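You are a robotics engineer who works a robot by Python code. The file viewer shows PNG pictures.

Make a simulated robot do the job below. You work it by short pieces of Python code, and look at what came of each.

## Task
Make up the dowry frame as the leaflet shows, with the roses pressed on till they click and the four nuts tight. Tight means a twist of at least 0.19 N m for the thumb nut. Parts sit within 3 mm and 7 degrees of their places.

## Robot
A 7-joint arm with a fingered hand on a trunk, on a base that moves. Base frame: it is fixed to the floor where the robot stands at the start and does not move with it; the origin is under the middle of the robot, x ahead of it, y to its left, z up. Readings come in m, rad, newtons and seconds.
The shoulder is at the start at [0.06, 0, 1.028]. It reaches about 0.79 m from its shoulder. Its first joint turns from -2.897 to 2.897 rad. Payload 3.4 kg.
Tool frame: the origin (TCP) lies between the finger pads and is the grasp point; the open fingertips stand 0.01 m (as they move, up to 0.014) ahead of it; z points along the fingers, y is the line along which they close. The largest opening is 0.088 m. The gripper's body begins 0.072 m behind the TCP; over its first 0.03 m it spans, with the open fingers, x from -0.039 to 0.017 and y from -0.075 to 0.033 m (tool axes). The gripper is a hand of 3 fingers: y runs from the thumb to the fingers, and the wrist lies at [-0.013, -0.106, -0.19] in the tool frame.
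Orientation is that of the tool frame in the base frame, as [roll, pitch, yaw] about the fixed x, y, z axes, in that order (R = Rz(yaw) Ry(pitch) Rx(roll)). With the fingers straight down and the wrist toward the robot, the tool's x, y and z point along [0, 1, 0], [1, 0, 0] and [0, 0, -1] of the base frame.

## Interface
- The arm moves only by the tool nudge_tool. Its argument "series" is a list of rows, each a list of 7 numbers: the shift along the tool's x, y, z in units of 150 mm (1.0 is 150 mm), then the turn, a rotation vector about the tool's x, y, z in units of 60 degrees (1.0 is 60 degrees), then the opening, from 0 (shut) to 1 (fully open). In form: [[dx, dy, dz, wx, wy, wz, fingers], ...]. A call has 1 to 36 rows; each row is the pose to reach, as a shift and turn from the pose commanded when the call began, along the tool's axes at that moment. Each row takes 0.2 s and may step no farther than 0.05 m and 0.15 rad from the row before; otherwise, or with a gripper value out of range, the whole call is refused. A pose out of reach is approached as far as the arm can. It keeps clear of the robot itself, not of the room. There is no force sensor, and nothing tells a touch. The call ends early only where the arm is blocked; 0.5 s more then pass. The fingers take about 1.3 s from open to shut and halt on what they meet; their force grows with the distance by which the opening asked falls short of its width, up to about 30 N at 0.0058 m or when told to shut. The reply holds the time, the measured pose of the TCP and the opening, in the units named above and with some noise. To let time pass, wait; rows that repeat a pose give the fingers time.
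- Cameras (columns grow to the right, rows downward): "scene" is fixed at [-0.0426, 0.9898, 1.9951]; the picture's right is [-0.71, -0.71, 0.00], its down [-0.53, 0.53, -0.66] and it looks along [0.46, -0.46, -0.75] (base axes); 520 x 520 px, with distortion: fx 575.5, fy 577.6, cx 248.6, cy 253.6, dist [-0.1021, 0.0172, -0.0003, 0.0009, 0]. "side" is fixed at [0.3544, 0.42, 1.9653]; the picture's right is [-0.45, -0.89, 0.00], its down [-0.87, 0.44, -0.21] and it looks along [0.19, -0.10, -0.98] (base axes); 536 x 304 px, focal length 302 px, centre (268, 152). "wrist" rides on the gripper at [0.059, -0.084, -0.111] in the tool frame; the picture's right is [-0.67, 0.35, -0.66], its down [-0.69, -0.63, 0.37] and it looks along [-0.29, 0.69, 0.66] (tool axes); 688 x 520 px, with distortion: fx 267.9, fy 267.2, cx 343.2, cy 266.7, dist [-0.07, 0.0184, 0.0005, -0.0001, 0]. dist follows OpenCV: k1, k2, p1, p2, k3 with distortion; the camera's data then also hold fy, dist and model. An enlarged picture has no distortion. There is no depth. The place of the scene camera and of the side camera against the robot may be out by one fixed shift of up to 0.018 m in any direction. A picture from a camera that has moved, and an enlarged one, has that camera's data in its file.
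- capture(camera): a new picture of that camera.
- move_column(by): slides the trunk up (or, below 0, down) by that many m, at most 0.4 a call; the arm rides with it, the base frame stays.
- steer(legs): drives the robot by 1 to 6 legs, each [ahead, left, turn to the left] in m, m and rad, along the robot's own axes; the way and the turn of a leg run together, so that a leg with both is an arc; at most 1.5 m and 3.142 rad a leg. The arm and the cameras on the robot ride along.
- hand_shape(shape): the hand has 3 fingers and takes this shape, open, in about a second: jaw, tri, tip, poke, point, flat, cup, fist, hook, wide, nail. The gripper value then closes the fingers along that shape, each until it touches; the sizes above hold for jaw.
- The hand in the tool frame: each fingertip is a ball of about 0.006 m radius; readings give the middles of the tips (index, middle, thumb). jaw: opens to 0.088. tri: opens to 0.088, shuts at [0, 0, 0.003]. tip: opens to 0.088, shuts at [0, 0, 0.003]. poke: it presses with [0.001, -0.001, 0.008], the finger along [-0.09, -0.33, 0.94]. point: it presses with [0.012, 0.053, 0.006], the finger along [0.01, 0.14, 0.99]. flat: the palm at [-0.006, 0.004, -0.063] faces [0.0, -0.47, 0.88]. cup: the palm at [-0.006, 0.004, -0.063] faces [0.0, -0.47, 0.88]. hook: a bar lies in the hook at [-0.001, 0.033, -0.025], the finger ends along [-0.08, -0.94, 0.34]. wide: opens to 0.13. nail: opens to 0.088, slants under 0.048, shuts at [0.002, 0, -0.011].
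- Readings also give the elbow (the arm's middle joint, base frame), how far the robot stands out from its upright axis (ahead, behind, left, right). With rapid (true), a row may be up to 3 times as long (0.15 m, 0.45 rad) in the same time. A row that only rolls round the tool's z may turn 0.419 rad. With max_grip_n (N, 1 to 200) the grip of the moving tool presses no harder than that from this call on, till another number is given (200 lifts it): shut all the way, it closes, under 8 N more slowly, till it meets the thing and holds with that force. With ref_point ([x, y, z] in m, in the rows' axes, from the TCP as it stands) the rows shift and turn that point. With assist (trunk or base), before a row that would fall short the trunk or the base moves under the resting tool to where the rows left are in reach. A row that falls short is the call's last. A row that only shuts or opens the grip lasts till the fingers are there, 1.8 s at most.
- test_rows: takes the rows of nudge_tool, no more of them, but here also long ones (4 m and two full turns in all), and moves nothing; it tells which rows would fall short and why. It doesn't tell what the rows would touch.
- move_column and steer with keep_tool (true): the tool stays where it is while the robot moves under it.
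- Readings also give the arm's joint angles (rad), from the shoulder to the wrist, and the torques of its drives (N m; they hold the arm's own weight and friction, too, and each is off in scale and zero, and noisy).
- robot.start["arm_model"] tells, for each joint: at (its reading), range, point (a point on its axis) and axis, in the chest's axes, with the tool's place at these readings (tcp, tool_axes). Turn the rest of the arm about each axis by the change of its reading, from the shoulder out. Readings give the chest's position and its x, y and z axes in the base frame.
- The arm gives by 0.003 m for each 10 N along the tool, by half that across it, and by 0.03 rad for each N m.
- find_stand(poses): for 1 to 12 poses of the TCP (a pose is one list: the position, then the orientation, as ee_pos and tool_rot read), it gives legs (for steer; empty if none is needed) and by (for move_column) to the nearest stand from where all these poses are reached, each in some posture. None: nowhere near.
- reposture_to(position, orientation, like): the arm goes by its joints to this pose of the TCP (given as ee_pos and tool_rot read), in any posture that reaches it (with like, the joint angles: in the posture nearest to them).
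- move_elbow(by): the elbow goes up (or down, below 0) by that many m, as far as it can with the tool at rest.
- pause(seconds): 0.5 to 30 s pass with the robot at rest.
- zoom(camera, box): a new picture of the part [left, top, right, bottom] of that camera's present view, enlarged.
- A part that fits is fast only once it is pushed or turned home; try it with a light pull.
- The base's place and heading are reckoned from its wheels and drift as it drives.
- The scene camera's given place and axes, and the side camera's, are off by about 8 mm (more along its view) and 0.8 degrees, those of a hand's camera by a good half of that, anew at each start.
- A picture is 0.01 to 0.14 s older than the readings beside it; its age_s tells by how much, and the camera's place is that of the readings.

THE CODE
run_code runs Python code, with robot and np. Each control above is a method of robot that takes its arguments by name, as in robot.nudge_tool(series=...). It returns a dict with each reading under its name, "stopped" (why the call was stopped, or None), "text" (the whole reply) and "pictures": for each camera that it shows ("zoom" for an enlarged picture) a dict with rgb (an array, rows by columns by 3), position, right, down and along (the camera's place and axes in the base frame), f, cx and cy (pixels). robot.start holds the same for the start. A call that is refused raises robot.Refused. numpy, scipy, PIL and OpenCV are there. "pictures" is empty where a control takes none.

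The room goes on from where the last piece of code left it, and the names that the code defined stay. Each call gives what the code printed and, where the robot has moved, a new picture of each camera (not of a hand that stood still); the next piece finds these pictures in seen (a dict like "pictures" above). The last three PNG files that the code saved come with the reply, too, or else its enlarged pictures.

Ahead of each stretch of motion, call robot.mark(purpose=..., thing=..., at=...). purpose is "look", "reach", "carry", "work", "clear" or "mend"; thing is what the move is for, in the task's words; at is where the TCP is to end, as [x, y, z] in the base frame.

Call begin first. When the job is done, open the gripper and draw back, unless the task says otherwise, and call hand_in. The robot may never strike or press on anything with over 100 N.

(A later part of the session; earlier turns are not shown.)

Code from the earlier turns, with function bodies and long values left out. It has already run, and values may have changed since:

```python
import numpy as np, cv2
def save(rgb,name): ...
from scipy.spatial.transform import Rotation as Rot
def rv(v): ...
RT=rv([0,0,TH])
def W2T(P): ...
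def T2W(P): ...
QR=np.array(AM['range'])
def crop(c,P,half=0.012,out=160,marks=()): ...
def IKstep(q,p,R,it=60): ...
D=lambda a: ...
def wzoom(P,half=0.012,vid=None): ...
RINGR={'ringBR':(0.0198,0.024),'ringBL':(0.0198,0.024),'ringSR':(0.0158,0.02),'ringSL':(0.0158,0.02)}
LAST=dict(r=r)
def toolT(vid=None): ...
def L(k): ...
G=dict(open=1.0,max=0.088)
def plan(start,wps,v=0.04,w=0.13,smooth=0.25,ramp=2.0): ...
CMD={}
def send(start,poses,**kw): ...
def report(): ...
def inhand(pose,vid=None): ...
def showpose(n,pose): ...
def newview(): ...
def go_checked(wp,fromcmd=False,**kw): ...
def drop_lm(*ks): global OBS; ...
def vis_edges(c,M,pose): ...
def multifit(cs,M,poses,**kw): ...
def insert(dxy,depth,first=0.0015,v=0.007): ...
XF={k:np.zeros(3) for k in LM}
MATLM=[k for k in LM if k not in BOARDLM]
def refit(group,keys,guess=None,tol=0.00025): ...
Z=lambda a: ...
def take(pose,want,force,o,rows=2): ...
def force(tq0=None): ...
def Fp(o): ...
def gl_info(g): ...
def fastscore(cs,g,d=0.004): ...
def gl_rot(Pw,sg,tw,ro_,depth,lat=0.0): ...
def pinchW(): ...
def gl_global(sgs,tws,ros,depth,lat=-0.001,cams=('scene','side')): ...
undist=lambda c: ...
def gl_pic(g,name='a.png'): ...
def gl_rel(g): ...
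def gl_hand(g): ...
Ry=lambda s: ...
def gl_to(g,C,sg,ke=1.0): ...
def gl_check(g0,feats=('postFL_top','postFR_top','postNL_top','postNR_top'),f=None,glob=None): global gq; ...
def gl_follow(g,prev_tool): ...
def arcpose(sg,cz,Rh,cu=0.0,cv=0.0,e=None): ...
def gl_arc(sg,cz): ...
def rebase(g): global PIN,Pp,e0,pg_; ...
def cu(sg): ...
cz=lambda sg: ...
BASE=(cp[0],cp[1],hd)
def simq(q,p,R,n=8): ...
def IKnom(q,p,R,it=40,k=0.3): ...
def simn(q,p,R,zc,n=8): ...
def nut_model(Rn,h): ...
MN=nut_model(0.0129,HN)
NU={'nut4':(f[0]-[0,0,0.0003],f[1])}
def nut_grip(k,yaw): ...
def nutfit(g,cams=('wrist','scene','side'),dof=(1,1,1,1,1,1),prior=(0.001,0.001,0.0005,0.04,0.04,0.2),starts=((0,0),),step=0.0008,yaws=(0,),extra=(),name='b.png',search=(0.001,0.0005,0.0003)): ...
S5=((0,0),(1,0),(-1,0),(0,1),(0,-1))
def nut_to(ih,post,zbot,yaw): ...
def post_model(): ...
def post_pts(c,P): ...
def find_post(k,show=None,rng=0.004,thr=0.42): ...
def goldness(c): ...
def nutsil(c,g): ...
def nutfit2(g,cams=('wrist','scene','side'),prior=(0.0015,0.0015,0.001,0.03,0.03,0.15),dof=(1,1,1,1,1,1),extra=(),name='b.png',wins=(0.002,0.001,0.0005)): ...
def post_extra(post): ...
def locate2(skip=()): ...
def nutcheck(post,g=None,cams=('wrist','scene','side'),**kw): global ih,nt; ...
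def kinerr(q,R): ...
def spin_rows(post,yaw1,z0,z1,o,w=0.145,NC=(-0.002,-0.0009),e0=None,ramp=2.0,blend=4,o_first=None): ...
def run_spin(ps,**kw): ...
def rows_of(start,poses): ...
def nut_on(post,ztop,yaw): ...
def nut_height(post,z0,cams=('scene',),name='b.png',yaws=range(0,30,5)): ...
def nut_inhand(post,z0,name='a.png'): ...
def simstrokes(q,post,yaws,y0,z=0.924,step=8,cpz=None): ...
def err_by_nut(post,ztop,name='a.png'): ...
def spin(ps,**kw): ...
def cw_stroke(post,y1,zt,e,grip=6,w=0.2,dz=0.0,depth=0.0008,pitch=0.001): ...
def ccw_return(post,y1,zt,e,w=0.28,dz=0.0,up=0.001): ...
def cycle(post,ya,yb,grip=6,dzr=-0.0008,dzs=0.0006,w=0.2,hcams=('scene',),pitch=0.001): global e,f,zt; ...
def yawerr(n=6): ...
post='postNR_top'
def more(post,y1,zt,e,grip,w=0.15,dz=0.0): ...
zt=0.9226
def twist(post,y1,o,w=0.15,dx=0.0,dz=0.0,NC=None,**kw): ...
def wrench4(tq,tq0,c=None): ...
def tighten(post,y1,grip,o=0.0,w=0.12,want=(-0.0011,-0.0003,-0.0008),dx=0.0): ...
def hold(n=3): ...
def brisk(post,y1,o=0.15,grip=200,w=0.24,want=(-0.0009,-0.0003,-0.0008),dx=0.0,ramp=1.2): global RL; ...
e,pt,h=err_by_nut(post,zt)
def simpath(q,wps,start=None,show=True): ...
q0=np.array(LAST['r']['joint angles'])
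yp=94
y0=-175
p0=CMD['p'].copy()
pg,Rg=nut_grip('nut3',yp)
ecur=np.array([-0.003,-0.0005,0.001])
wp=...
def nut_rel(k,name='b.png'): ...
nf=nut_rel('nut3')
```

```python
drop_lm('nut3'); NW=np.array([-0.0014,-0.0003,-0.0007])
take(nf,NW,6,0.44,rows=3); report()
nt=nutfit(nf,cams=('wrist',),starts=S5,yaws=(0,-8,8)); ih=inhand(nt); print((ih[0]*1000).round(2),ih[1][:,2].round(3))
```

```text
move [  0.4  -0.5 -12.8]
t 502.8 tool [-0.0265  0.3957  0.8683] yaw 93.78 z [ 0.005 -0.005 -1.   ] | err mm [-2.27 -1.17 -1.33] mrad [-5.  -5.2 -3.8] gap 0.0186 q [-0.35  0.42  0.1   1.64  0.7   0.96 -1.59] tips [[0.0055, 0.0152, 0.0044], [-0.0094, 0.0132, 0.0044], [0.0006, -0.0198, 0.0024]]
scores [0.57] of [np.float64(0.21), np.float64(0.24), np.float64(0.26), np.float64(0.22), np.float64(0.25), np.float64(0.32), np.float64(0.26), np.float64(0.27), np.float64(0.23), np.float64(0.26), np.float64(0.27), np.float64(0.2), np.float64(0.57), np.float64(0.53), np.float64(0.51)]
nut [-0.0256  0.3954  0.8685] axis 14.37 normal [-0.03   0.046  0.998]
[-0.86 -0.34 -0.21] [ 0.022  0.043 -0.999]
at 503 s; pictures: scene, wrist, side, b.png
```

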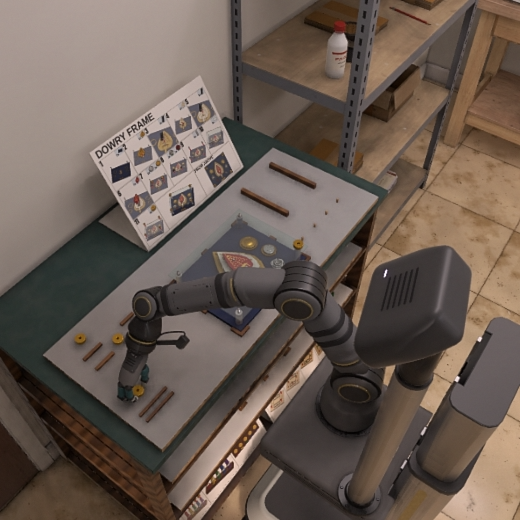

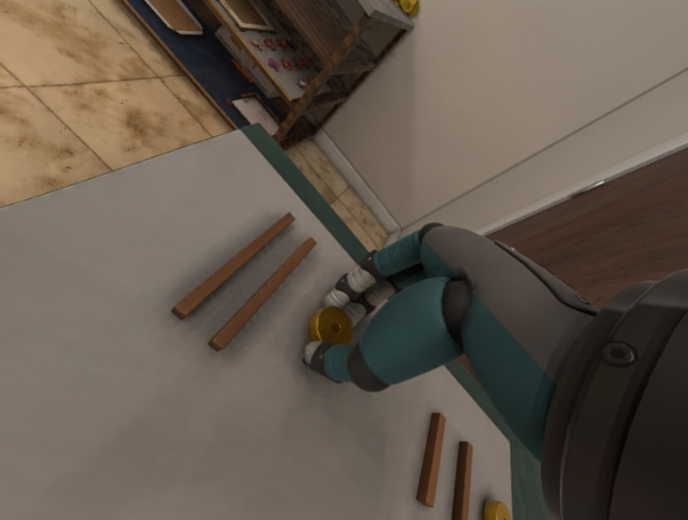

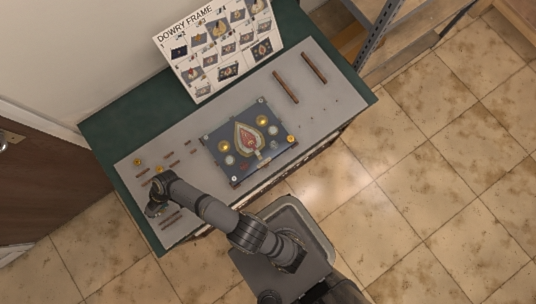

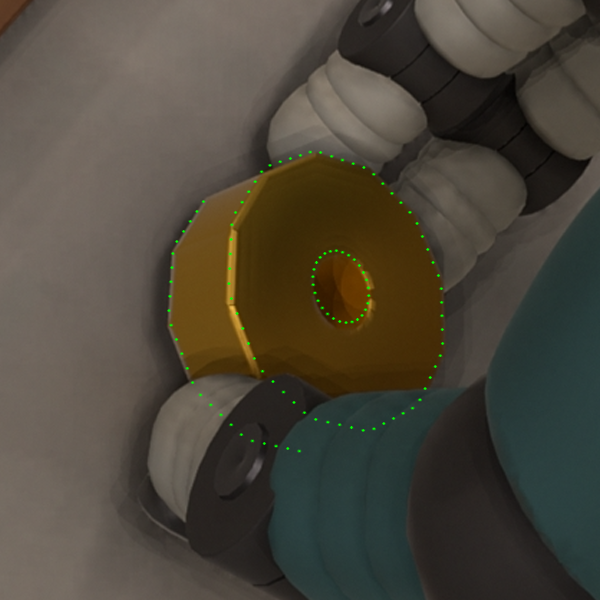

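```python
c=wzoom(nf[0]-[0,0,0.005],0.022)
nt=multifit([c],MN,[(nf[0]+RT@[a*0.0007,b*0.0007,0],nf[1]) for a in(-2,-1,0,1,2) for b in(-3,-2,-1,0,1)],search=(0.0008,0.0004,0.0003),dof=(1,1,1,0,0,1),prior=[0.002,0.002,0.001,0.01,0.01,0.1]); showpose('nut',nt)
nt=multifit([c],MN,[nt],search=(0.0005,0.0003),dof=(1,1,1,1,1,1),prior=[0.001,0.001,0.001,0.03,0.03,0.1]); showpose('nut',nt)
ih=inhand(nt); print((ih[0]*1000).round(2),ih[1][:,2].round(3)); save(crop(c,nt[0]-[0,0,0.006],0.028,600,[(nt[0]+vis_edges(c,MN,nt)[0]@nt[1].T,(0,255,0))]),'b.png')
```

```text
scores [0.7] of [np.float64(0.22), np.float64(0.24), np.float64(0.26), np.float64(0.26), np.float64(0.22), np.float64(0.66), np.float64(0.43), np.float64(0.23), np.float64(0.25), np.float64(0.25), np.float64(0.68), np.float64(0.43), np.float64(0.41), np.float64(0.24), np.float64(0.24), np.float64(0.67), np.float64(0.67), np.float64(0.39), np.float64(0.29), np.float64(0.18), np.float64(0.69), np.float64(0.7), np.float64(0.45), np.float64(0.24), np.float64(0.24)]
nut [-0.0245  0.3959  0.8672] axis 16.66 normal [0. 0. 1.]
scores [0.7] of [np.float64(0.7)]
nut [-0.0246  0.3958  0.8674] axis 17.95 normal [0.033 0.001 0.999]
[-1.9  -0.    0.83] [-0.038 -0.007 -0.999]
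at 503 s; pictures: b.png
```

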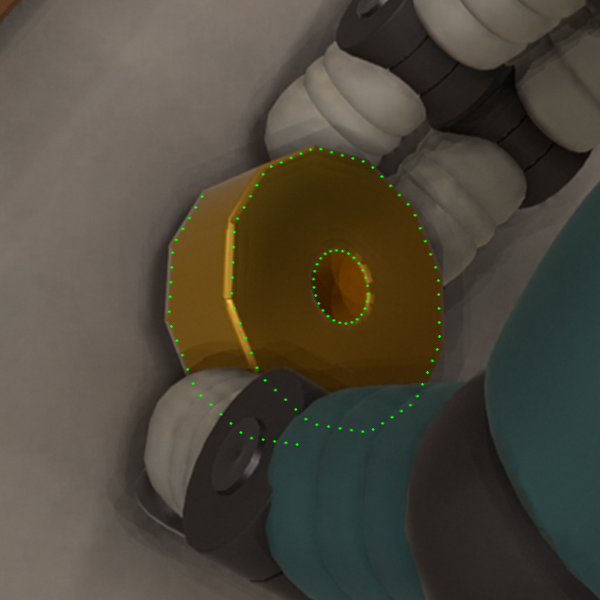

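```python
def flat_ih(c,yaw_nut):
    p,R=toolT(); return (np.array(c),R.T@Z(yaw_nut))
ih=flat_ih([-0.0013,-0.0014,-0.0005],18); post='postNL_top'; ya=148
pn,Rn=nut_to(ih,post,0.9228,ya); p0=CMD['p'].copy(); ecur=np.array([-0.003,-0.0005,0.0003])
robot.mark(purpose='carry',thing='thumb nut',at=list(T2W(pn-[0,0,0.009])))
wp=[(p0+[0,0,0.03],D(97),None),(np.array([-0.05,0.31,0.955]),D(112),None),(pn-ecur+[0.003,0.03,0.022],D(ya-5),None),(pn-ecur,Rn,None)]
go_checked(wp,fromcmd=True,v=0.035,w=0.13); G['yaw']=ya
d=nutcheck(post)
```

```text
t 505.7 tool [-0.0937  0.1221  0.9357] yaw 147.95 z [ 0.002 -0.005 -1.   ] | err mm [-2.82  0.05  0.68] mrad [-6.1  2.9 -0.8] gap 0.0174 q [ 0.09  0.24 -0.01  1.66  0.28  1.82 -2.69] tips [[0.0046, 0.0136, 0.0032], [-0.0082, 0.013, 0.0029], [0.0006, -0.0198, 0.0024]]
t 505.7 tool [-0.0937  0.1221  0.9357] yaw 147.96 z [ 0.002 -0.005 -1.   ] | err mm [-2.82  0.05  0.68] mrad [-6.1  2.9 -0.8] gap 0.0174 q [ 0.09  0.24 -0.01  1.66  0.28  1.82 -2.69] tips [[0.0046, 0.0136, 0.0032], [-0.0082, 0.013, 0.0029], [0.0006, -0.0198, 0.0024]]
scores [0.74] of [np.float64(0.74), np.float64(0.68), np.float64(0.67), np.float64(0.74), np.float64(0.68), np.float64(0.7), np.float64(0.7), np.float64(0.67), np.float64(0.66), np.float64(0.74), np.float64(0.67), np.float64(0.73), np.float64(0.74), np.float64(0.7), np.float64(0.66)]
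outline points [18, 0] nut [-0.0917  0.1221  0.9368] axis 72.33 normal [0.028 0.049 0.998]
tips rel (u,v,z) mm [[-16.0, 3.3, -4.3], [-8.7, 13.9, -4.1], [14.5, -11.0, -3.4]] radii [16.3 16.3 18.2] | centre in tool [-1.02 -1.71 -1.08]
boss - post top [-0.04 -0.49  4.9 ] boss above glass 14.08
at 506 s; pictures: scene, wrist, side, a.png, b.png
```

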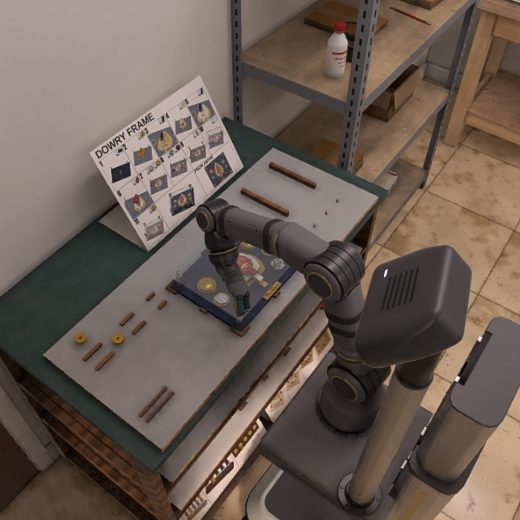

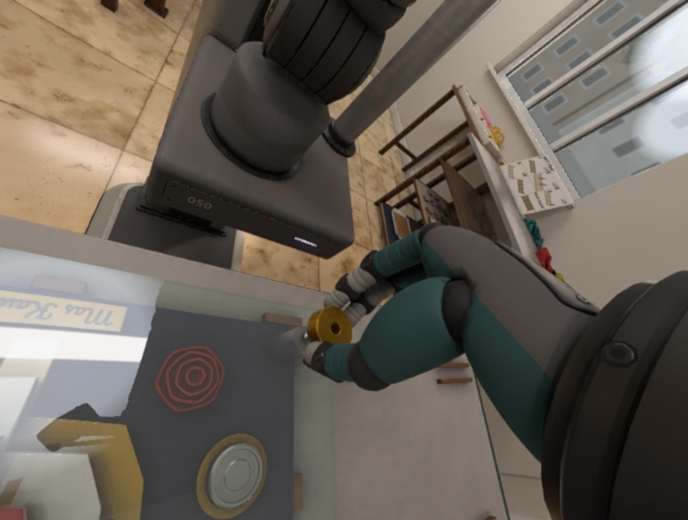

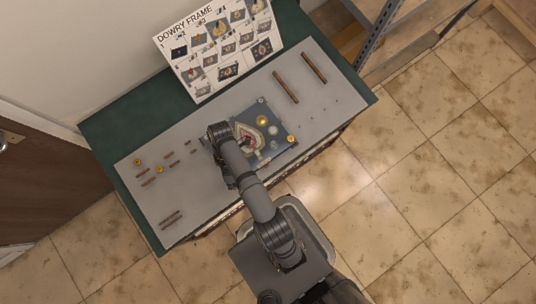

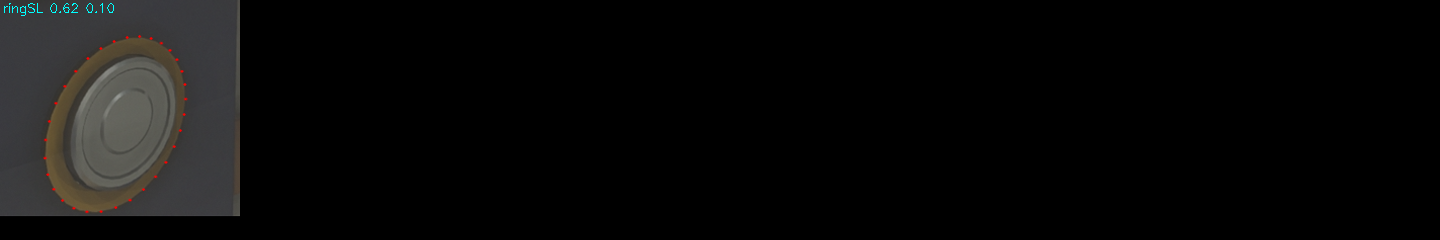

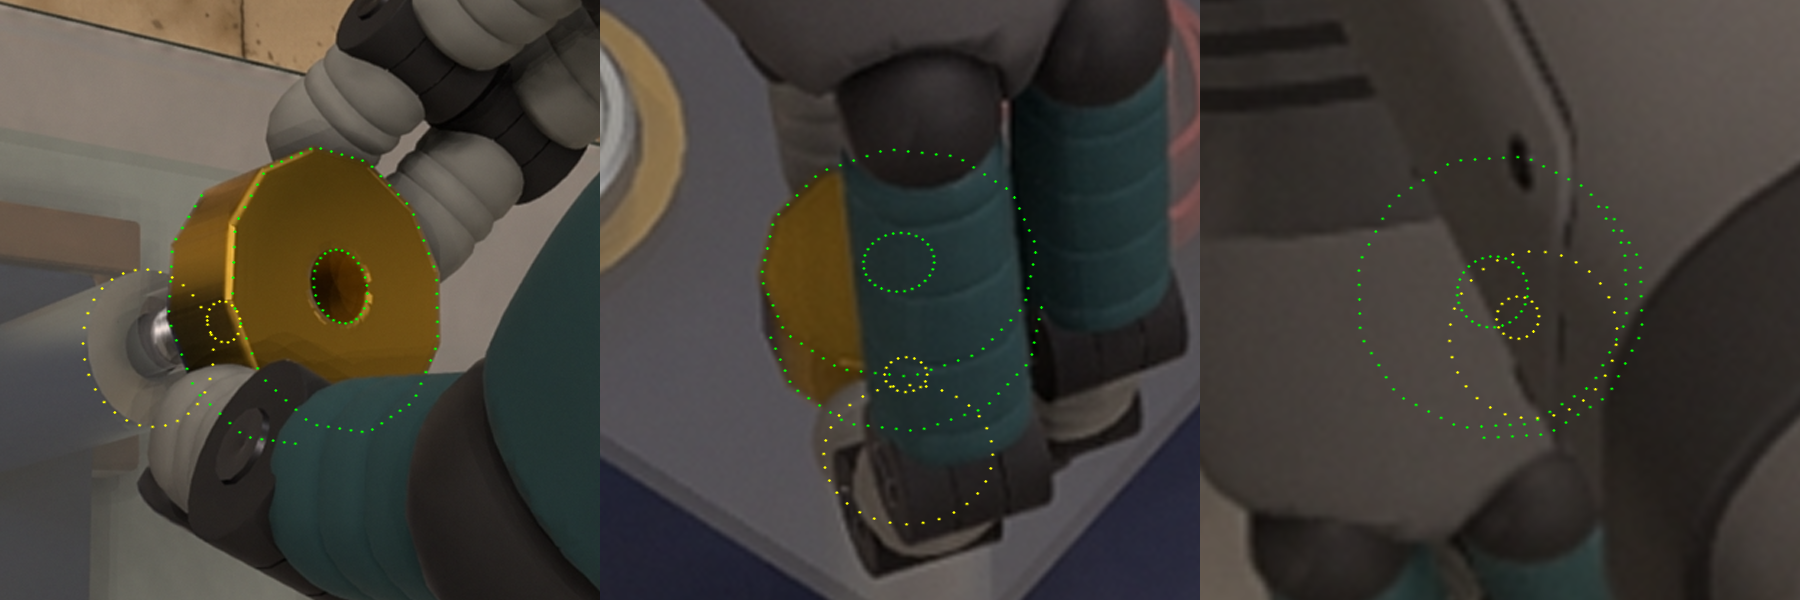

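```python
tq0=np.array(LAST['r']['joint torques'])
insert([0.0001,0.0003],0.0049+0.0053+0.0015); d=nutcheck(post,g=(nt[0]-[0,0,0.0102],nt[1])); force(tq0)
```

```text
t 507.1 tool [-0.094   0.1218  0.9254] yaw 147.96 z [ 0.003 -0.003 -1.   ] | err mm [-3.2  -0.62  2.1 ] mrad [-4.4  1.8 -0.7] gap 0.0181 q [ 0.09  0.26 -0.01  1.68  0.28  1.79 -2.7 ] tips [[0.0046, 0.0136, 0.0032], [-0.0082, 0.013, 0.0029], [-0.0007, -0.0175, 0.0023]]
scores [0.74] of [np.float64(0.72), np.float64(0.72), np.float64(0.65), np.float64(0.63), np.float64(0.61), np.float64(0.46), np.float64(0.72), np.float64(0.65), np.float64(0.69), np.float64(0.72), np.float64(0.74), np.float64(0.68), np.float64(0.57), np.float64(0.65), np.float64(0.6)]
outline points [10, 0] nut [-0.093   0.1227  0.9269] axis 70.4 normal [0.015 0.045 0.999]
tips rel (u,v,z) mm [[-15.0, 2.4, -4.8], [-7.7, 12.9, -4.5], [14.2, -9.6, -3.7]] radii [15.2 15.  17.1] | centre in tool [-1.32 -0.4  -1.51]
boss - post top [-1.11  0.16 -4.95] boss above glass 4.22
force on tool [1.  1.  4.8] moment [-0.21  0.32  0.13] dtq [ 0.64  1.11 -0.21  0.98 -0.13 -0.61 -0.1 ]
at 507 s; pictures: scene, wrist, side, a.png, b.png
```

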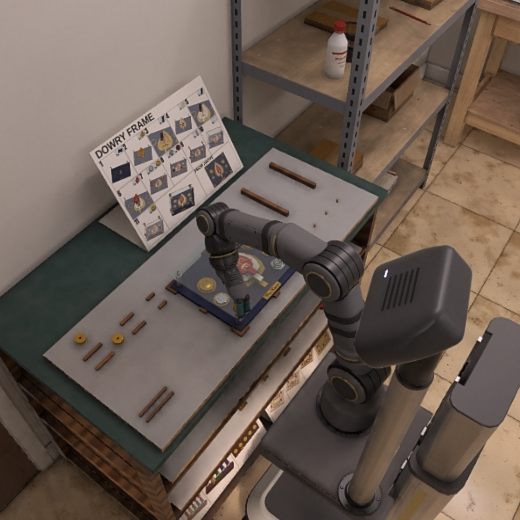

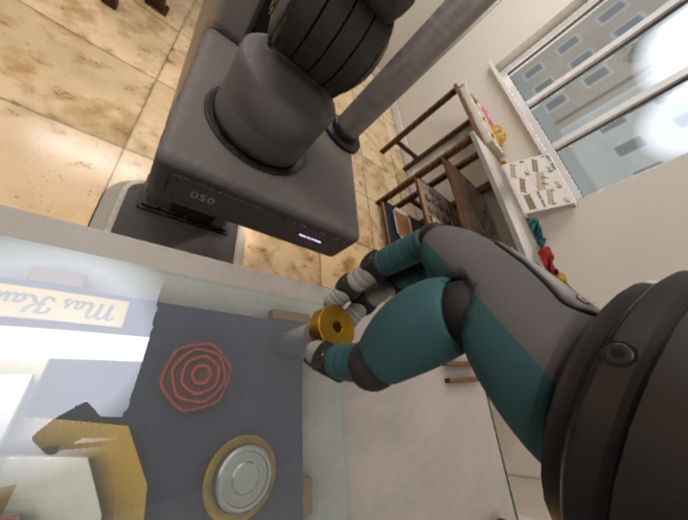

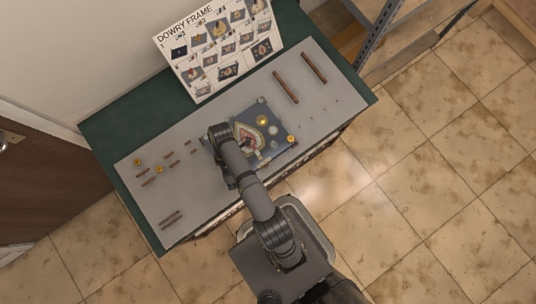

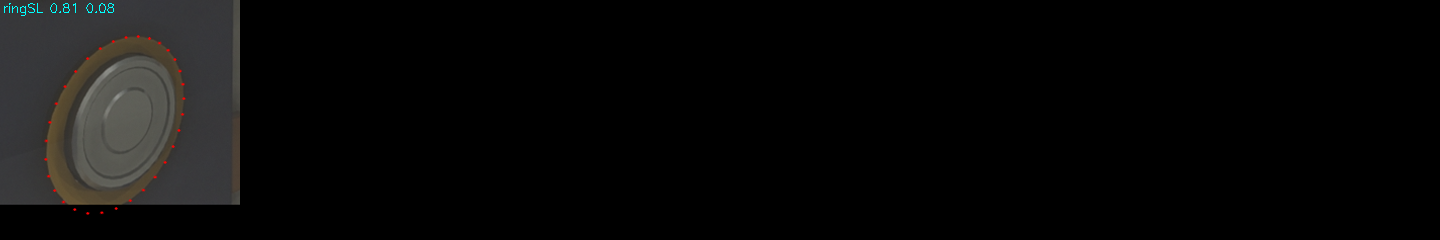

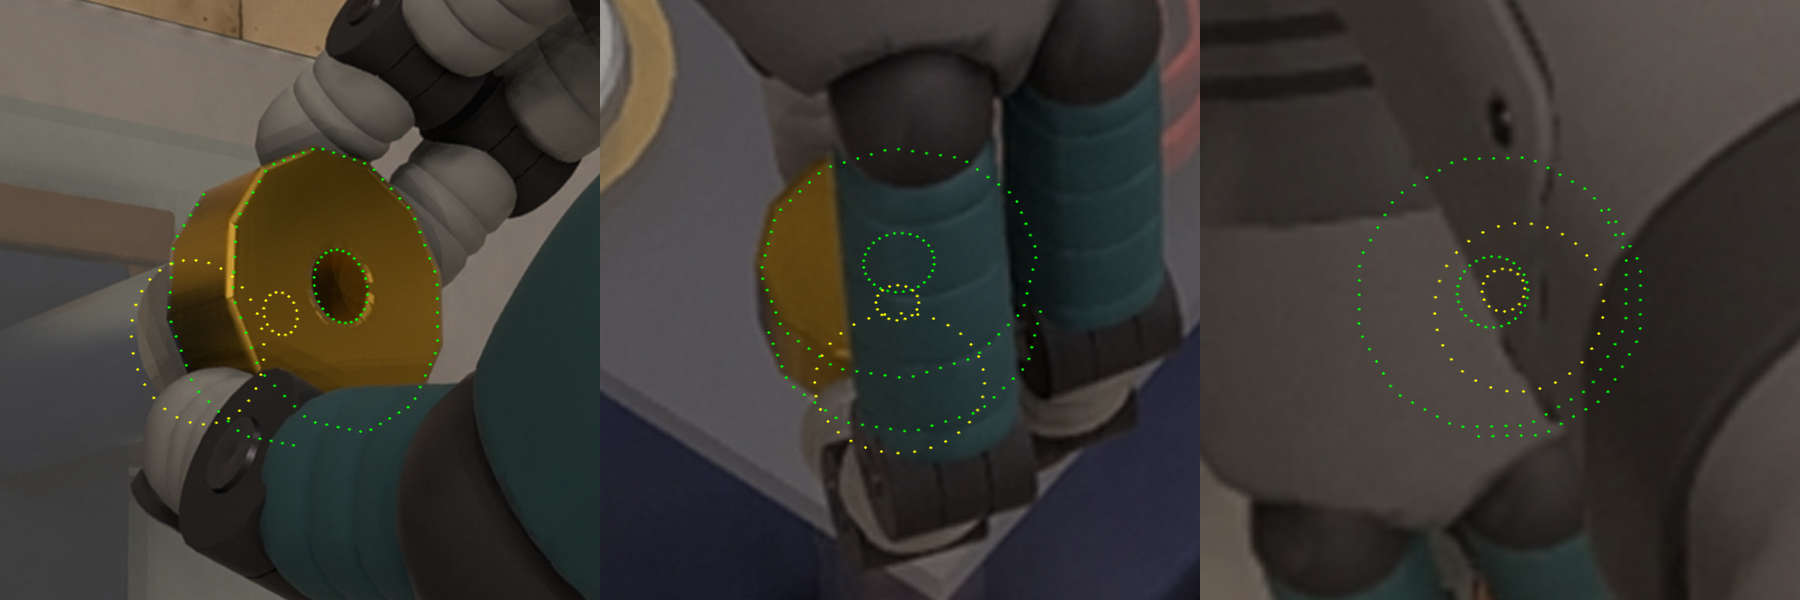

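```python
drop_lm(post); robot.mark(purpose='work',thing='thumb nut',at=list(T2W(np.r_[L(post)[:2],0.922])))
NCs=(-0.0014,-0.0003); zt=0.9267; e,pt,h=err_by_nut(post,zt,None); yb=-150
ps,Qs,d0=spin_rows(post,yb,pt[2],pt[2]-0.0008+0.0008,0.0,e0=e,w=0.17,blend=6,NC=NCs); print(len(ps),d0*1000)
run_spin(ps,max_grip_n=6); newview(); refit('board',list(RINGR)); report()
f=nut_height(post,zt-0.0008); e,pt,h=err_by_nut(post,W2T(f[0])[2]); print('torques',LAST['r']['joint torques'])
```

```text
scores [0.72] of [np.float64(0.68), np.float64(0.51), np.float64(0.69), np.float64(0.68), np.float64(0.56), np.float64(0.72), np.float64(0.48), np.float64(0.72), np.float64(0.72), np.float64(0.5), np.float64(0.64), np.float64(0.42), np.float64(0.67), np.float64(0.7), np.float64(0.47)]
nut in tool [-0.75 -1.01 -2.34] nut yaw mod 30 11.4
true tool [-0.0933  0.1218  0.9244] err [-2.51 -0.56  1.06]
32 [-2.56872229e-01  9.19564155e-01  3.92643287e-04]
t 515.0 tool [-0.091   0.1207  0.9233] yaw -150.23 z [ 0.006 -0.004 -1.   ] | err mm [-2.24 -0.63 -0.19] mrad [-7.7 -1.4 -4.9] gap 0.0168 q [ 1.94 -0.6   1.8   1.7   0.15  1.79  2.37] tips [[0.0052, 0.0149, 0.0032], [-0.0086, 0.0137, 0.0035], [-0.0004, -0.0175, 0.0033]]
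Traceback (most recent call last):
  File "code52", line 14, in multifit
    out=[edgefit(cs,M,g,verbose=False,**kw) for g in poses]; sc=[edgescore(cs,M,o) for o in out]; i=int(np.argmax([s.sum() for s in sc])); print('scores',sc[i],'of',[round(s.sum(),2) for s in sc]); return out[i]
         ~~~~~~~^^^^^^^^^^^^^^^^^^^^^^^^^^^
  File "code40", line 47, in edgefit
    f=least_squares(res,np.zeros(6),x_scale=[1e-4]*3+[3e-3]*3,diff_step=None); x=f.x*dd; e=ed(f.x); pose=(p0+x[:3],rv(x[3:])@R0)
  File "code40", line 45, in res
    e=ed(x); rho=np.sign(e)*np.sqrt(np.log1p((e/fsn)**2)+1e-20)*W_
  File "code40", line 42, in ed
    def ed(x): return np.concatenate([np.sum((proj(c,p0+x[:3]*dd[:3]+Po@(rv(x[3:]*dd[3:])@R0).T)-q)*nn,1)/sc for c,Po,q,nn,sc,w in D_ if len(Po)])
                      ~~~~~~~~~~~~~~^^^^^^^^^^^^^^^^^^^^^^^^^^^^^^^^^^^^^^^^^^^^^^^^^^^^^^^^^^^^^^^^^^^^^^^^^^^^^^^^^^^^^^^^^^^^^^^^^^^^^^^^^^^^^^
ValueError: need at least one array to concatenate
at 515 s; pictures: scene, wrist, side, 3904_zoom.png, 3905_zoom.png, 3906_zoom.png
```

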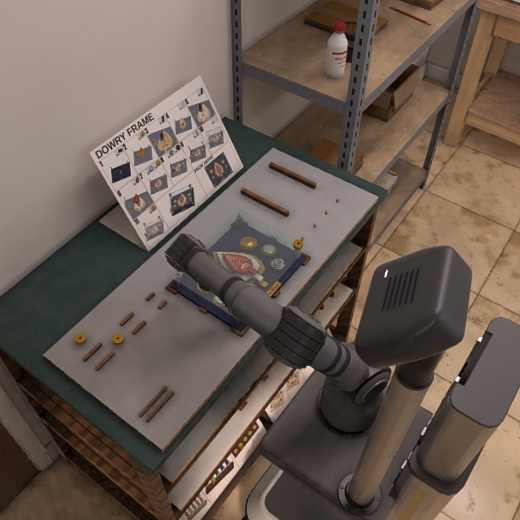

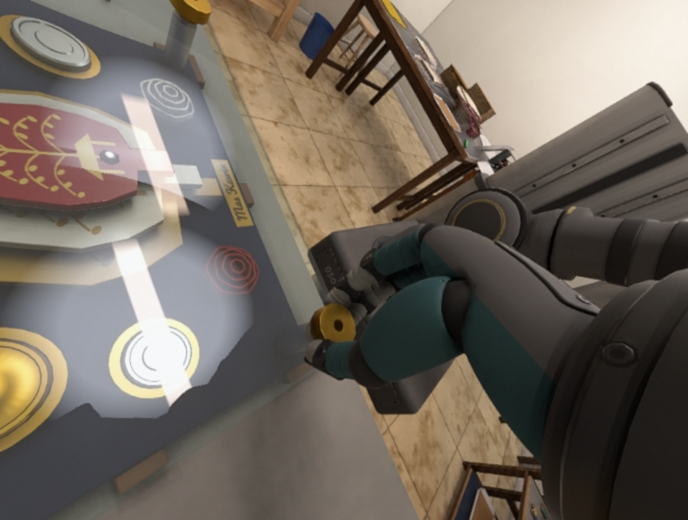

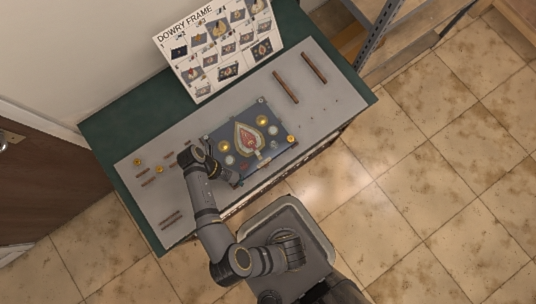

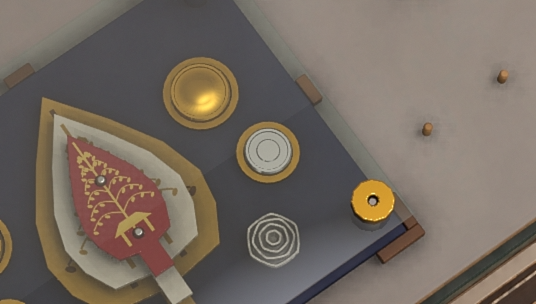

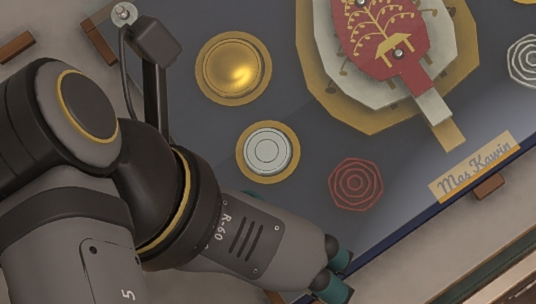

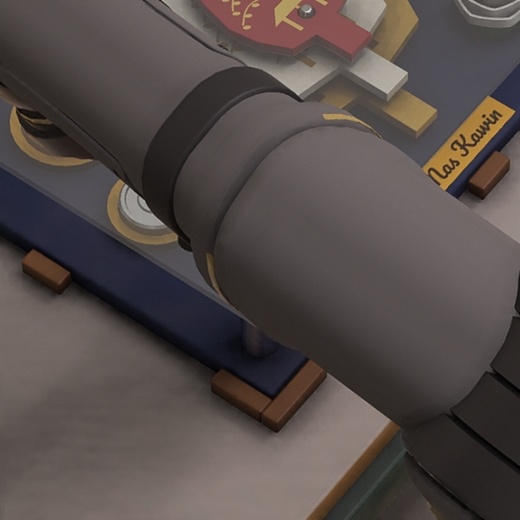

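```python
print(LAST['r']['elbow']); zt=0.9258
e,pt,h=err_by_nut(post,zt); print('torques',LAST['r']['joint torques'])
```

```text
[0.2816, 0.563, 1.1602]
scores [0.73] of [np.float64(0.67), np.float64(0.71), np.float64(0.71), np.float64(0.69), np.float64(0.69), np.float64(0.72), np.float64(0.73), np.float64(0.71), np.float64(0.56), np.float64(0.73), np.float64(0.73), np.float64(0.73), np.float64(0.73), np.float64(0.66), np.float64(0.73)]
nut in tool [-0.69 -0.37 -3.2 ] nut yaw mod 30 17.8
true tool [-0.092   0.1211  0.9226] err [-3.26 -0.23 -0.84]
torques [0.67, 5.69, -2.69, -5.13, 0.46, -0.14, -0.04]
at 515 s; pictures: a.png
```

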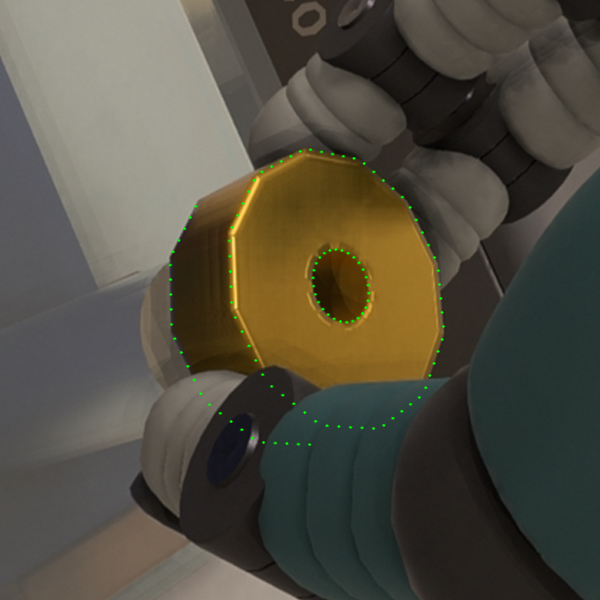

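```python
ccw_return(post,146,zt,e,dz=-0.0003,up=0.0); refit('board',list(RINGR)); report()
f=nut_height(post,zt); e,pt,h=err_by_nut(post,W2T(f[0])[2])
```

```text
t 520.8 tool [-0.0924  0.1202  0.9261] yaw 146.1 z [-0.004  0.007 -1.   ] | err mm [-2.54 -0.41  0.24] mrad [ 0.6 -0.1 -3.1] gap 0.0337 q [-2.04 -0.63 -1.8   1.67 -0.11  1.75 -2.22] tips [[0.0066, 0.0247, 0.0044], [-0.0101, 0.0251, 0.0043], [0.0001, -0.0247, 0.0022]]
scores [0.44] of [np.float64(0.4), np.float64(0.41), np.float64(0.41), np.float64(0.4), np.float64(0.44), np.float64(0.43), np.float64(0.44), np.float64(0.44), np.float64(0.43), np.float64(0.43), np.float64(0.43), np.float64(0.42)]
nut [-0.092  0.122  0.926] axis 16.82 normal [0. 0. 1.]
scores [0.97] of [np.float64(0.83), np.float64(0.87), np.float64(0.96), np.float64(0.83), np.float64(0.82), np.float64(0.96), np.float64(0.97), np.float64(0.93), np.float64(0.96), np.float64(0.94), np.float64(0.96), np.float64(0.97), np.float64(0.96), np.float64(0.96), np.float64(0.96)]
nut in tool [-1.75  0.45 -0.98] nut yaw mod 30 16.6
true tool [-0.0927  0.1202  0.925 ] err [-2.81 -0.38 -0.79]
at 521 s; pictures: scene, wrist, side, b.png, a.png
```

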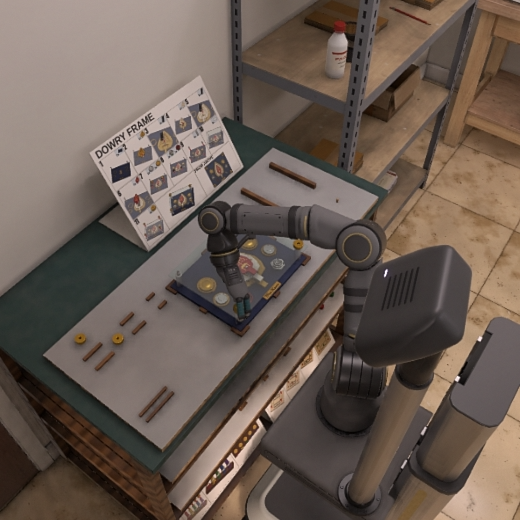

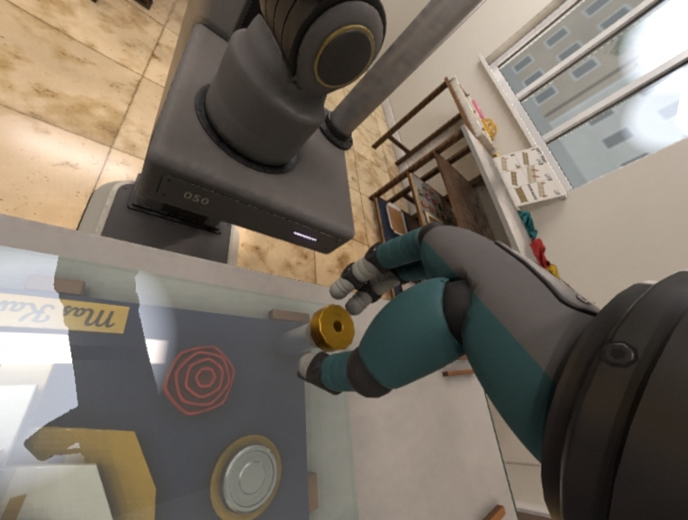

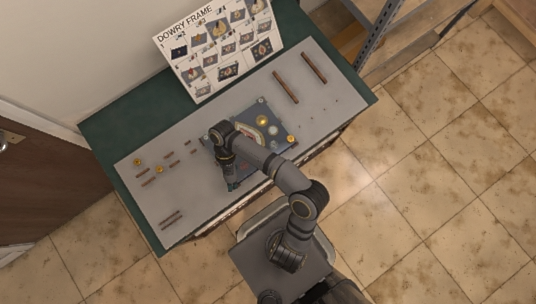

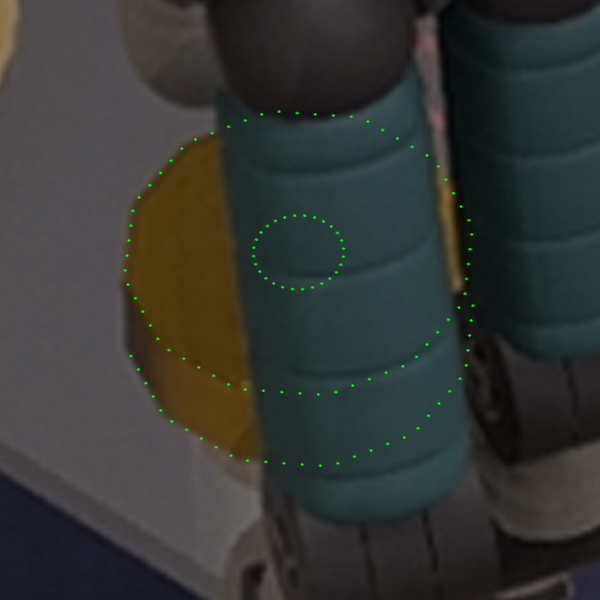

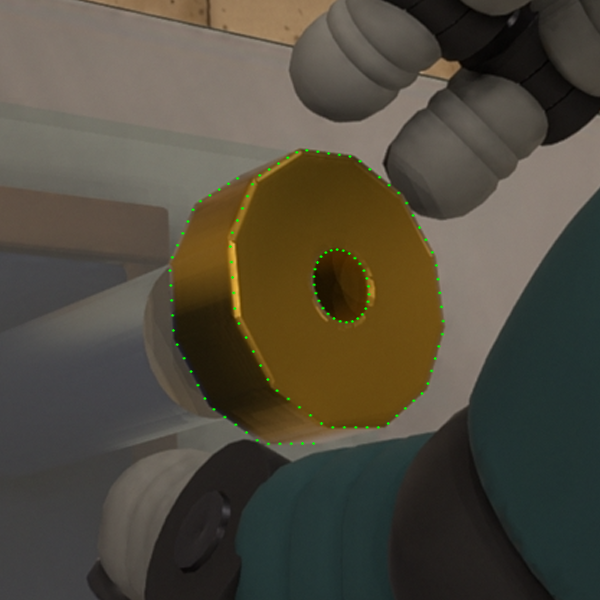

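```python
TURN=[294.]; YN=[16.6]
def nyaw(f): return np.degrees(np.arctan2(*(RT.T@f[1])[[1,0],0]))%30
def stroke(post,yb,grip=6,w=0.2,dz=0.0004,depth=0.0004):
    global zt,e,h,pt
    ya=G['yaw']; assert np.hypot(*(h[0][:2]-NCs))<0.004 and abs(h[0][2])<0.004
    cw_stroke(post,yb,zt,e,grip=grip,dz=dz,w=w,depth=depth); refit('board',list(RINGR)); report()
    h,f=nut_inhand(post,zt-0.001*(ya-yb)/360,'b.png'); lag=(nyaw(f)-(YN[-1]-(ya-yb))+8)%30-8; TURN.append(ya-yb-lag); YN.append(nyaw(f)); zt-=0.001*TURN[-1]/360
    p,R=toolT(); pt=np.r_[L(post)[:2],zt]-R@h[0]; e=pt-CMD['p']; print('lag',round(lag,1),'total',round(sum(TURN)),'zt',round(zt,4),'err',(e*1000).round(2),'tq',LAST['r']['joint torques'])
def back(post,ya,cam='scene',w=0.28):
    global zt,e,h,pt
    ccw_return(post,ya,zt,e,dz=-0.0003,up=0.0003,w=w); refit('board',list(RINGR)); report()
    h,f=nut_inhand(post,zt,'a.png'); p,R=toolT(); pt=np.r_[L(post)[:2],zt]-R@h[0]; e=pt-CMD['p']; print('err',(e*1000).round(2),'yaw change',round((nyaw(f)-YN[-1]+15)%30-15,1)); YN.append(nyaw(f))
    if cam:
        try: g=nut_height(post,zt,cams=(cam,),name='c.png',yaws=(YN[-1],)); print('height',W2T(g[0])[2].round(5),'counted',round(zt,5))
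        except ValueError: print('hidden')
zt=0.9259; pt=pt+[0,0,-0.0001]; e=pt-CMD['p']
stroke(post,-160); back(post,160)
```

```text
t 528.0 tool [-0.0913  0.1206  0.9261] yaw -159.79 z [-0.003 -0.001 -1.   ] | err mm [-2.32 -0.82 -0.36] mrad [-1.6  5.6  0.6] gap 0.015 q [ 2.02 -0.64  1.8   1.66  0.23  1.87  2.46] tips [[0.0057, 0.0145, 0.0041], [-0.0087, 0.0146, 0.0032], [0.0004, -0.0174, 0.0032]]
scores [0.73] of [np.float64(0.67), np.float64(0.65), np.float64(0.66), np.float64(0.57), np.float64(0.66), np.float64(0.72), np.float64(0.72), np.float64(0.64), np.float64(0.53), np.float64(0.72), np.float64(0.72), np.float64(0.73), np.float64(0.72), np.float64(0.5), np.float64(0.72)]
nut in tool [-0.74 -0.12  0.2 ] nut yaw mod 30 17.6
lag 7.0 total 593 zt 0.9251 err [-2.9  -0.25 -1.21] tq [0.68, 6.33, -3.23, -4.43, 0.13, 0.84, -0.03]
t 534.1 tool [-0.0917  0.1213  0.926 ] yaw 159.96 z [ 0.006  0.001 -1.   ] | err mm [-1.75  0.89  0.23] mrad [ 1.  -3.3  0. ] gap 0.0366 q [-2.11 -0.7  -1.76  1.64 -0.24  1.85 -2.33] tips [[0.0058, 0.0246, 0.0027], [-0.009, 0.0242, 0.0029], [0.0004, -0.0253, 0.0028]]
scores [0.96] of [np.float64(0.96), np.float64(0.83), np.float64(0.94), np.float64(0.95), np.float64(0.91), np.float64(0.95), np.float64(0.95), np.float64(0.83), np.float64(0.95), np.float64(0.64), np.float64(0.96), np.float64(0.96), np.float64(0.95), np.float64(0.96), np.float64(0.78)]
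nut in tool [-1.23  0.23  0.26] nut yaw mod 30 18.8
err [-2.31  0.28 -0.43] yaw change 1.2
scores [0.68] of [np.float64(0.68), np.float64(0.68)]
nut [-0.0921  0.1219  0.925 ] axis 17.63 normal [0. 0. 1.]
height 0.92495 counted 0.92507
at 534 s; pictures: scene, wrist, side, b.png, a.png, c.png
```

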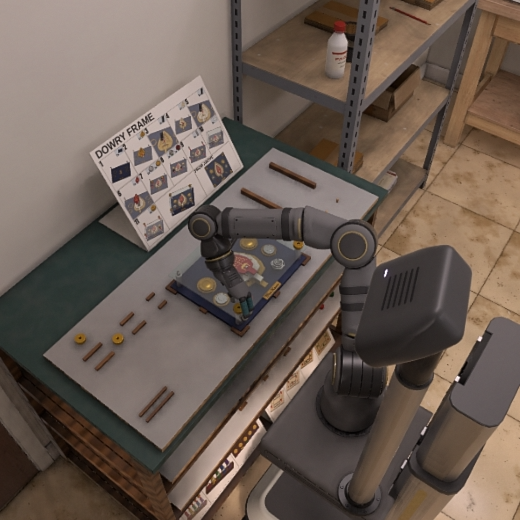

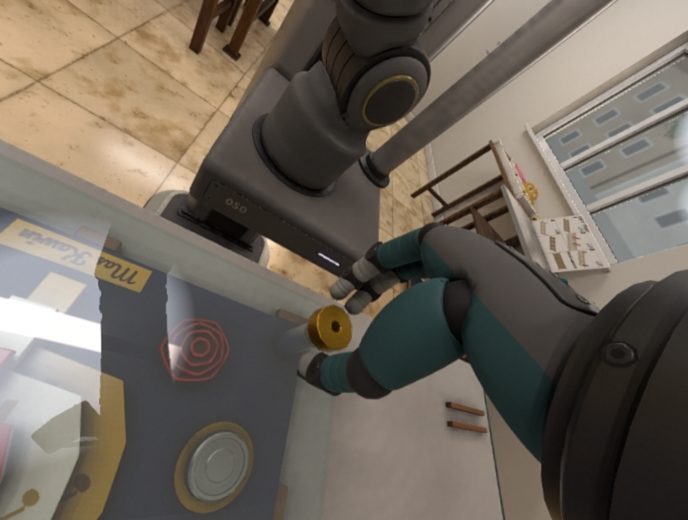

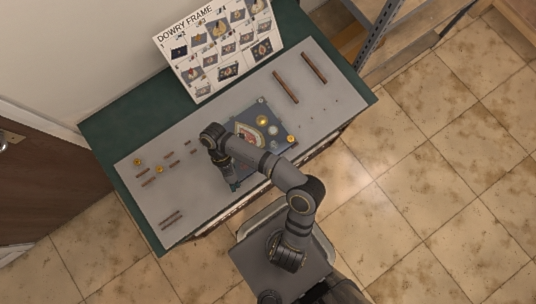

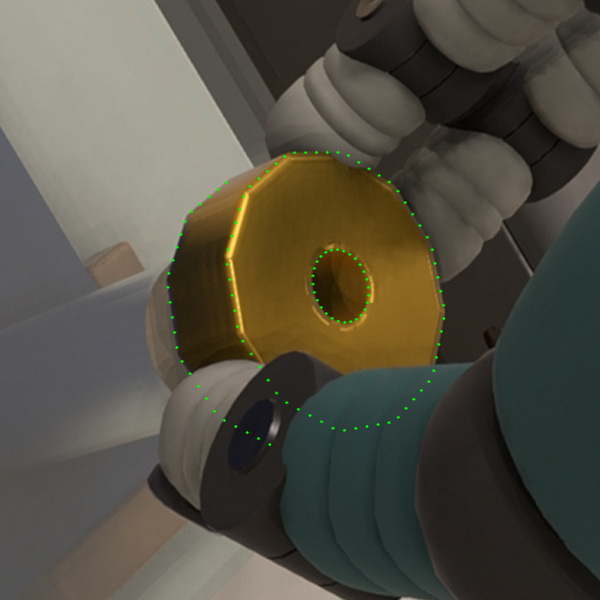

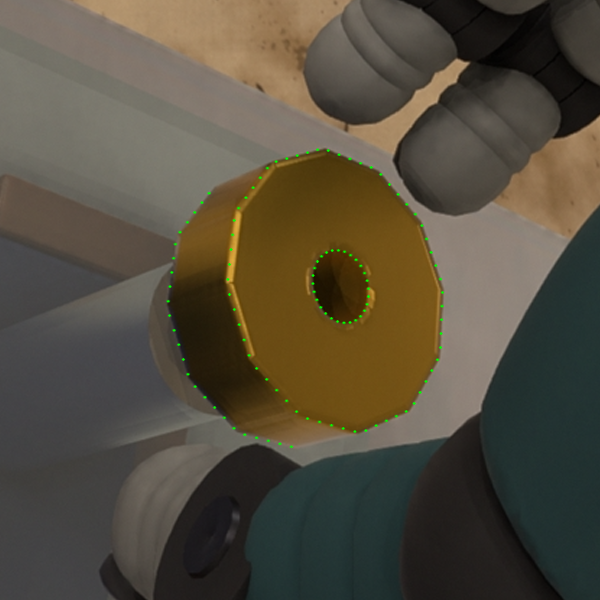

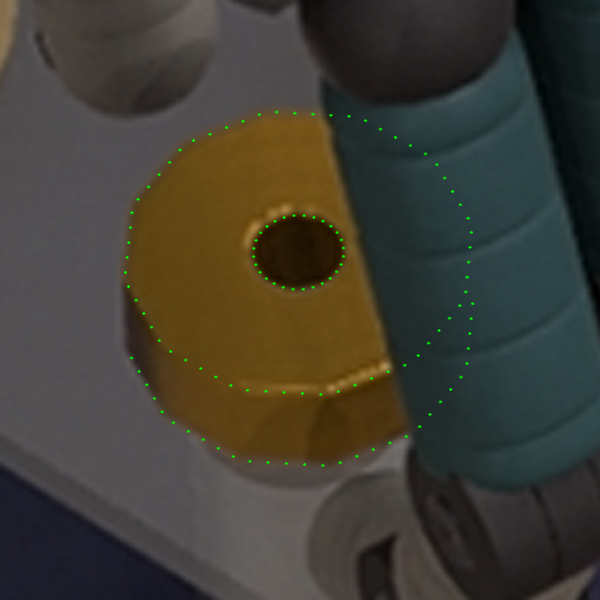

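```python
stroke(post,-160); back(post,160)
stroke(post,-160); back(post,160 if False else 125)
```

```text
board moved by 0.57 mm -> [-2.22  7.06 -4.01] n 6 res 8e-05
t 541.8 tool [-0.0917  0.1197  0.9239] yaw -160.1 z [-0.003 -0.003 -1.   ] | err mm [-2.83 -1.52 -1.21] mrad [-3.2  2.8  0.6] gap 0.0178 q [ 2.01 -0.65  1.8   1.67  0.24  1.87  2.45] tips [[0.0047, 0.0155, 0.0042], [-0.0092, 0.0154, 0.0039], [-0.0001, -0.0166, 0.003]]
scores [0.75] of [np.float64(0.74), np.float64(0.74), np.float64(0.74), np.float64(0.53), np.float64(0.74), np.float64(0.67), np.float64(0.68), np.float64(0.75), np.float64(0.43), np.float64(0.75), np.float64(0.7), np.float64(0.74), np.float64(0.69), np.float64(0.48), np.float64(0.74)]
nut in tool [-1.45 -0.39 -0.44] nut yaw mod 30 29.5
lag 0.7 total 912 zt 0.9242 err [-3.08 -0.81 -1.4 ] tq [0.2, 6.32, -2.52, -4.51, 0.44, 0.56, -0.07]
t 551.8 tool [-0.0928  0.1209  0.925 ] yaw 160.04 z [ 0.003 -0.004 -1.   ] | err mm [-3.04 -0.04 -0.04] mrad [-5.9 -2.9  1.4] gap 0.0327 q [-2.12 -0.67 -1.79  1.65 -0.22  1.84 -2.35] tips [[0.0047, 0.0257, 0.0035], [-0.0082, 0.0254, 0.0042], [0.0004, -0.0259, 0.003]]
scores [0.95] of [np.float64(0.94), np.float64(0.75), np.float64(0.94), np.float64(0.94), np.float64(0.95), np.float64(0.87), np.float64(0.46), np.float64(0.93), np.float64(0.86), np.float64(0.57), np.float64(0.94), np.float64(0.49), np.float64(0.8), np.float64(0.93), np.float64(0.6)]
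nut in tool [-1.34 -0.25 -0.15] nut yaw mod 30 29.8
err [-2.98 -0.21 -1.02] yaw change 0.3
scores [0.74] of [np.float64(0.73), np.float64(0.74)]
nut [-0.092   0.122   0.9242] axis 30.31 normal [0. 0. 1.]
height 0.92423 counted 0.92418
t 559.5 tool [-0.0912  0.1199  0.9245] yaw -160.43 z [-0.001  0.006 -1.   ] | err mm [-2.4  -1.4  -0.33] mrad [-1.9  0.7 -6.2] gap 0.0202 q [ 2.02 -0.63  1.81  1.67  0.24  1.87  2.46] tips [[0.0056, 0.0137, 0.0031], [-0.0086, 0.0155, 0.0035], [0.0002, -0.0169, 0.0023]]
scores [0.72] of [np.float64(0.69), np.float64(0.53), np.float64(0.54), np.float64(0.53), np.float64(0.69), np.float64(0.66), np.float64(0.52), np.float64(0.7), np.float64(0.46), np.float64(0.72), np.float64(0.68), np.float64(0.56), np.float64(0.65), np.float64(0.47), np.float64(0.68)]
nut in tool [-1.02 -0.28 -0.02] nut yaw mod 30 1.3
lag 21.6 total 1211 zt 0.9234 err [-3.15 -0.4  -1.5 ] tq [0.48, 6.32, -2.79, -4.6, 0.48, 0.7, -0.09]
t 565.0 tool [-0.0927  0.1207  0.9242] yaw 125.48 z [ 0.001  0.002 -1.   ] | err mm [-2.4  -0.52 -0.03] mrad [ 0.7 -2.8  1.9] gap 0.0361 q [-1.85 -0.56 -1.74  1.77  0.02  1.58 -2.03] tips [[0.0053, 0.0251, 0.004], [-0.0085, 0.0243, 0.0025], [-0.0003, -0.0251, 0.0032]]
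scores [0.98] of [np.float64(0.96), np.float64(0.96), np.float64(0.96), np.float64(0.96), np.float64(0.96), np.float64(0.96), np.float64(0.98), np.float64(0.96), np.float64(0.94), np.float64(0.98), np.float64(0.94), np.float64(0.93), np.float64(0.83), np.float64(0.86), np.float64(0.96)]
nut in tool [-1.46  0.37  0.44] nut yaw mod 30 1.6
err [-2.76 -0.48 -0.46] yaw change 0.3
scores [0.16] of [np.float64(0.16), np.float64(0.14)]
nut [-0.0921  0.1219  0.9229] axis 6.1 normal [0. 0. 1.]
height 0.92289 counted 0.92335
at 565 s; pictures: scene, wrist, side, b.png, a.png, c.png
```

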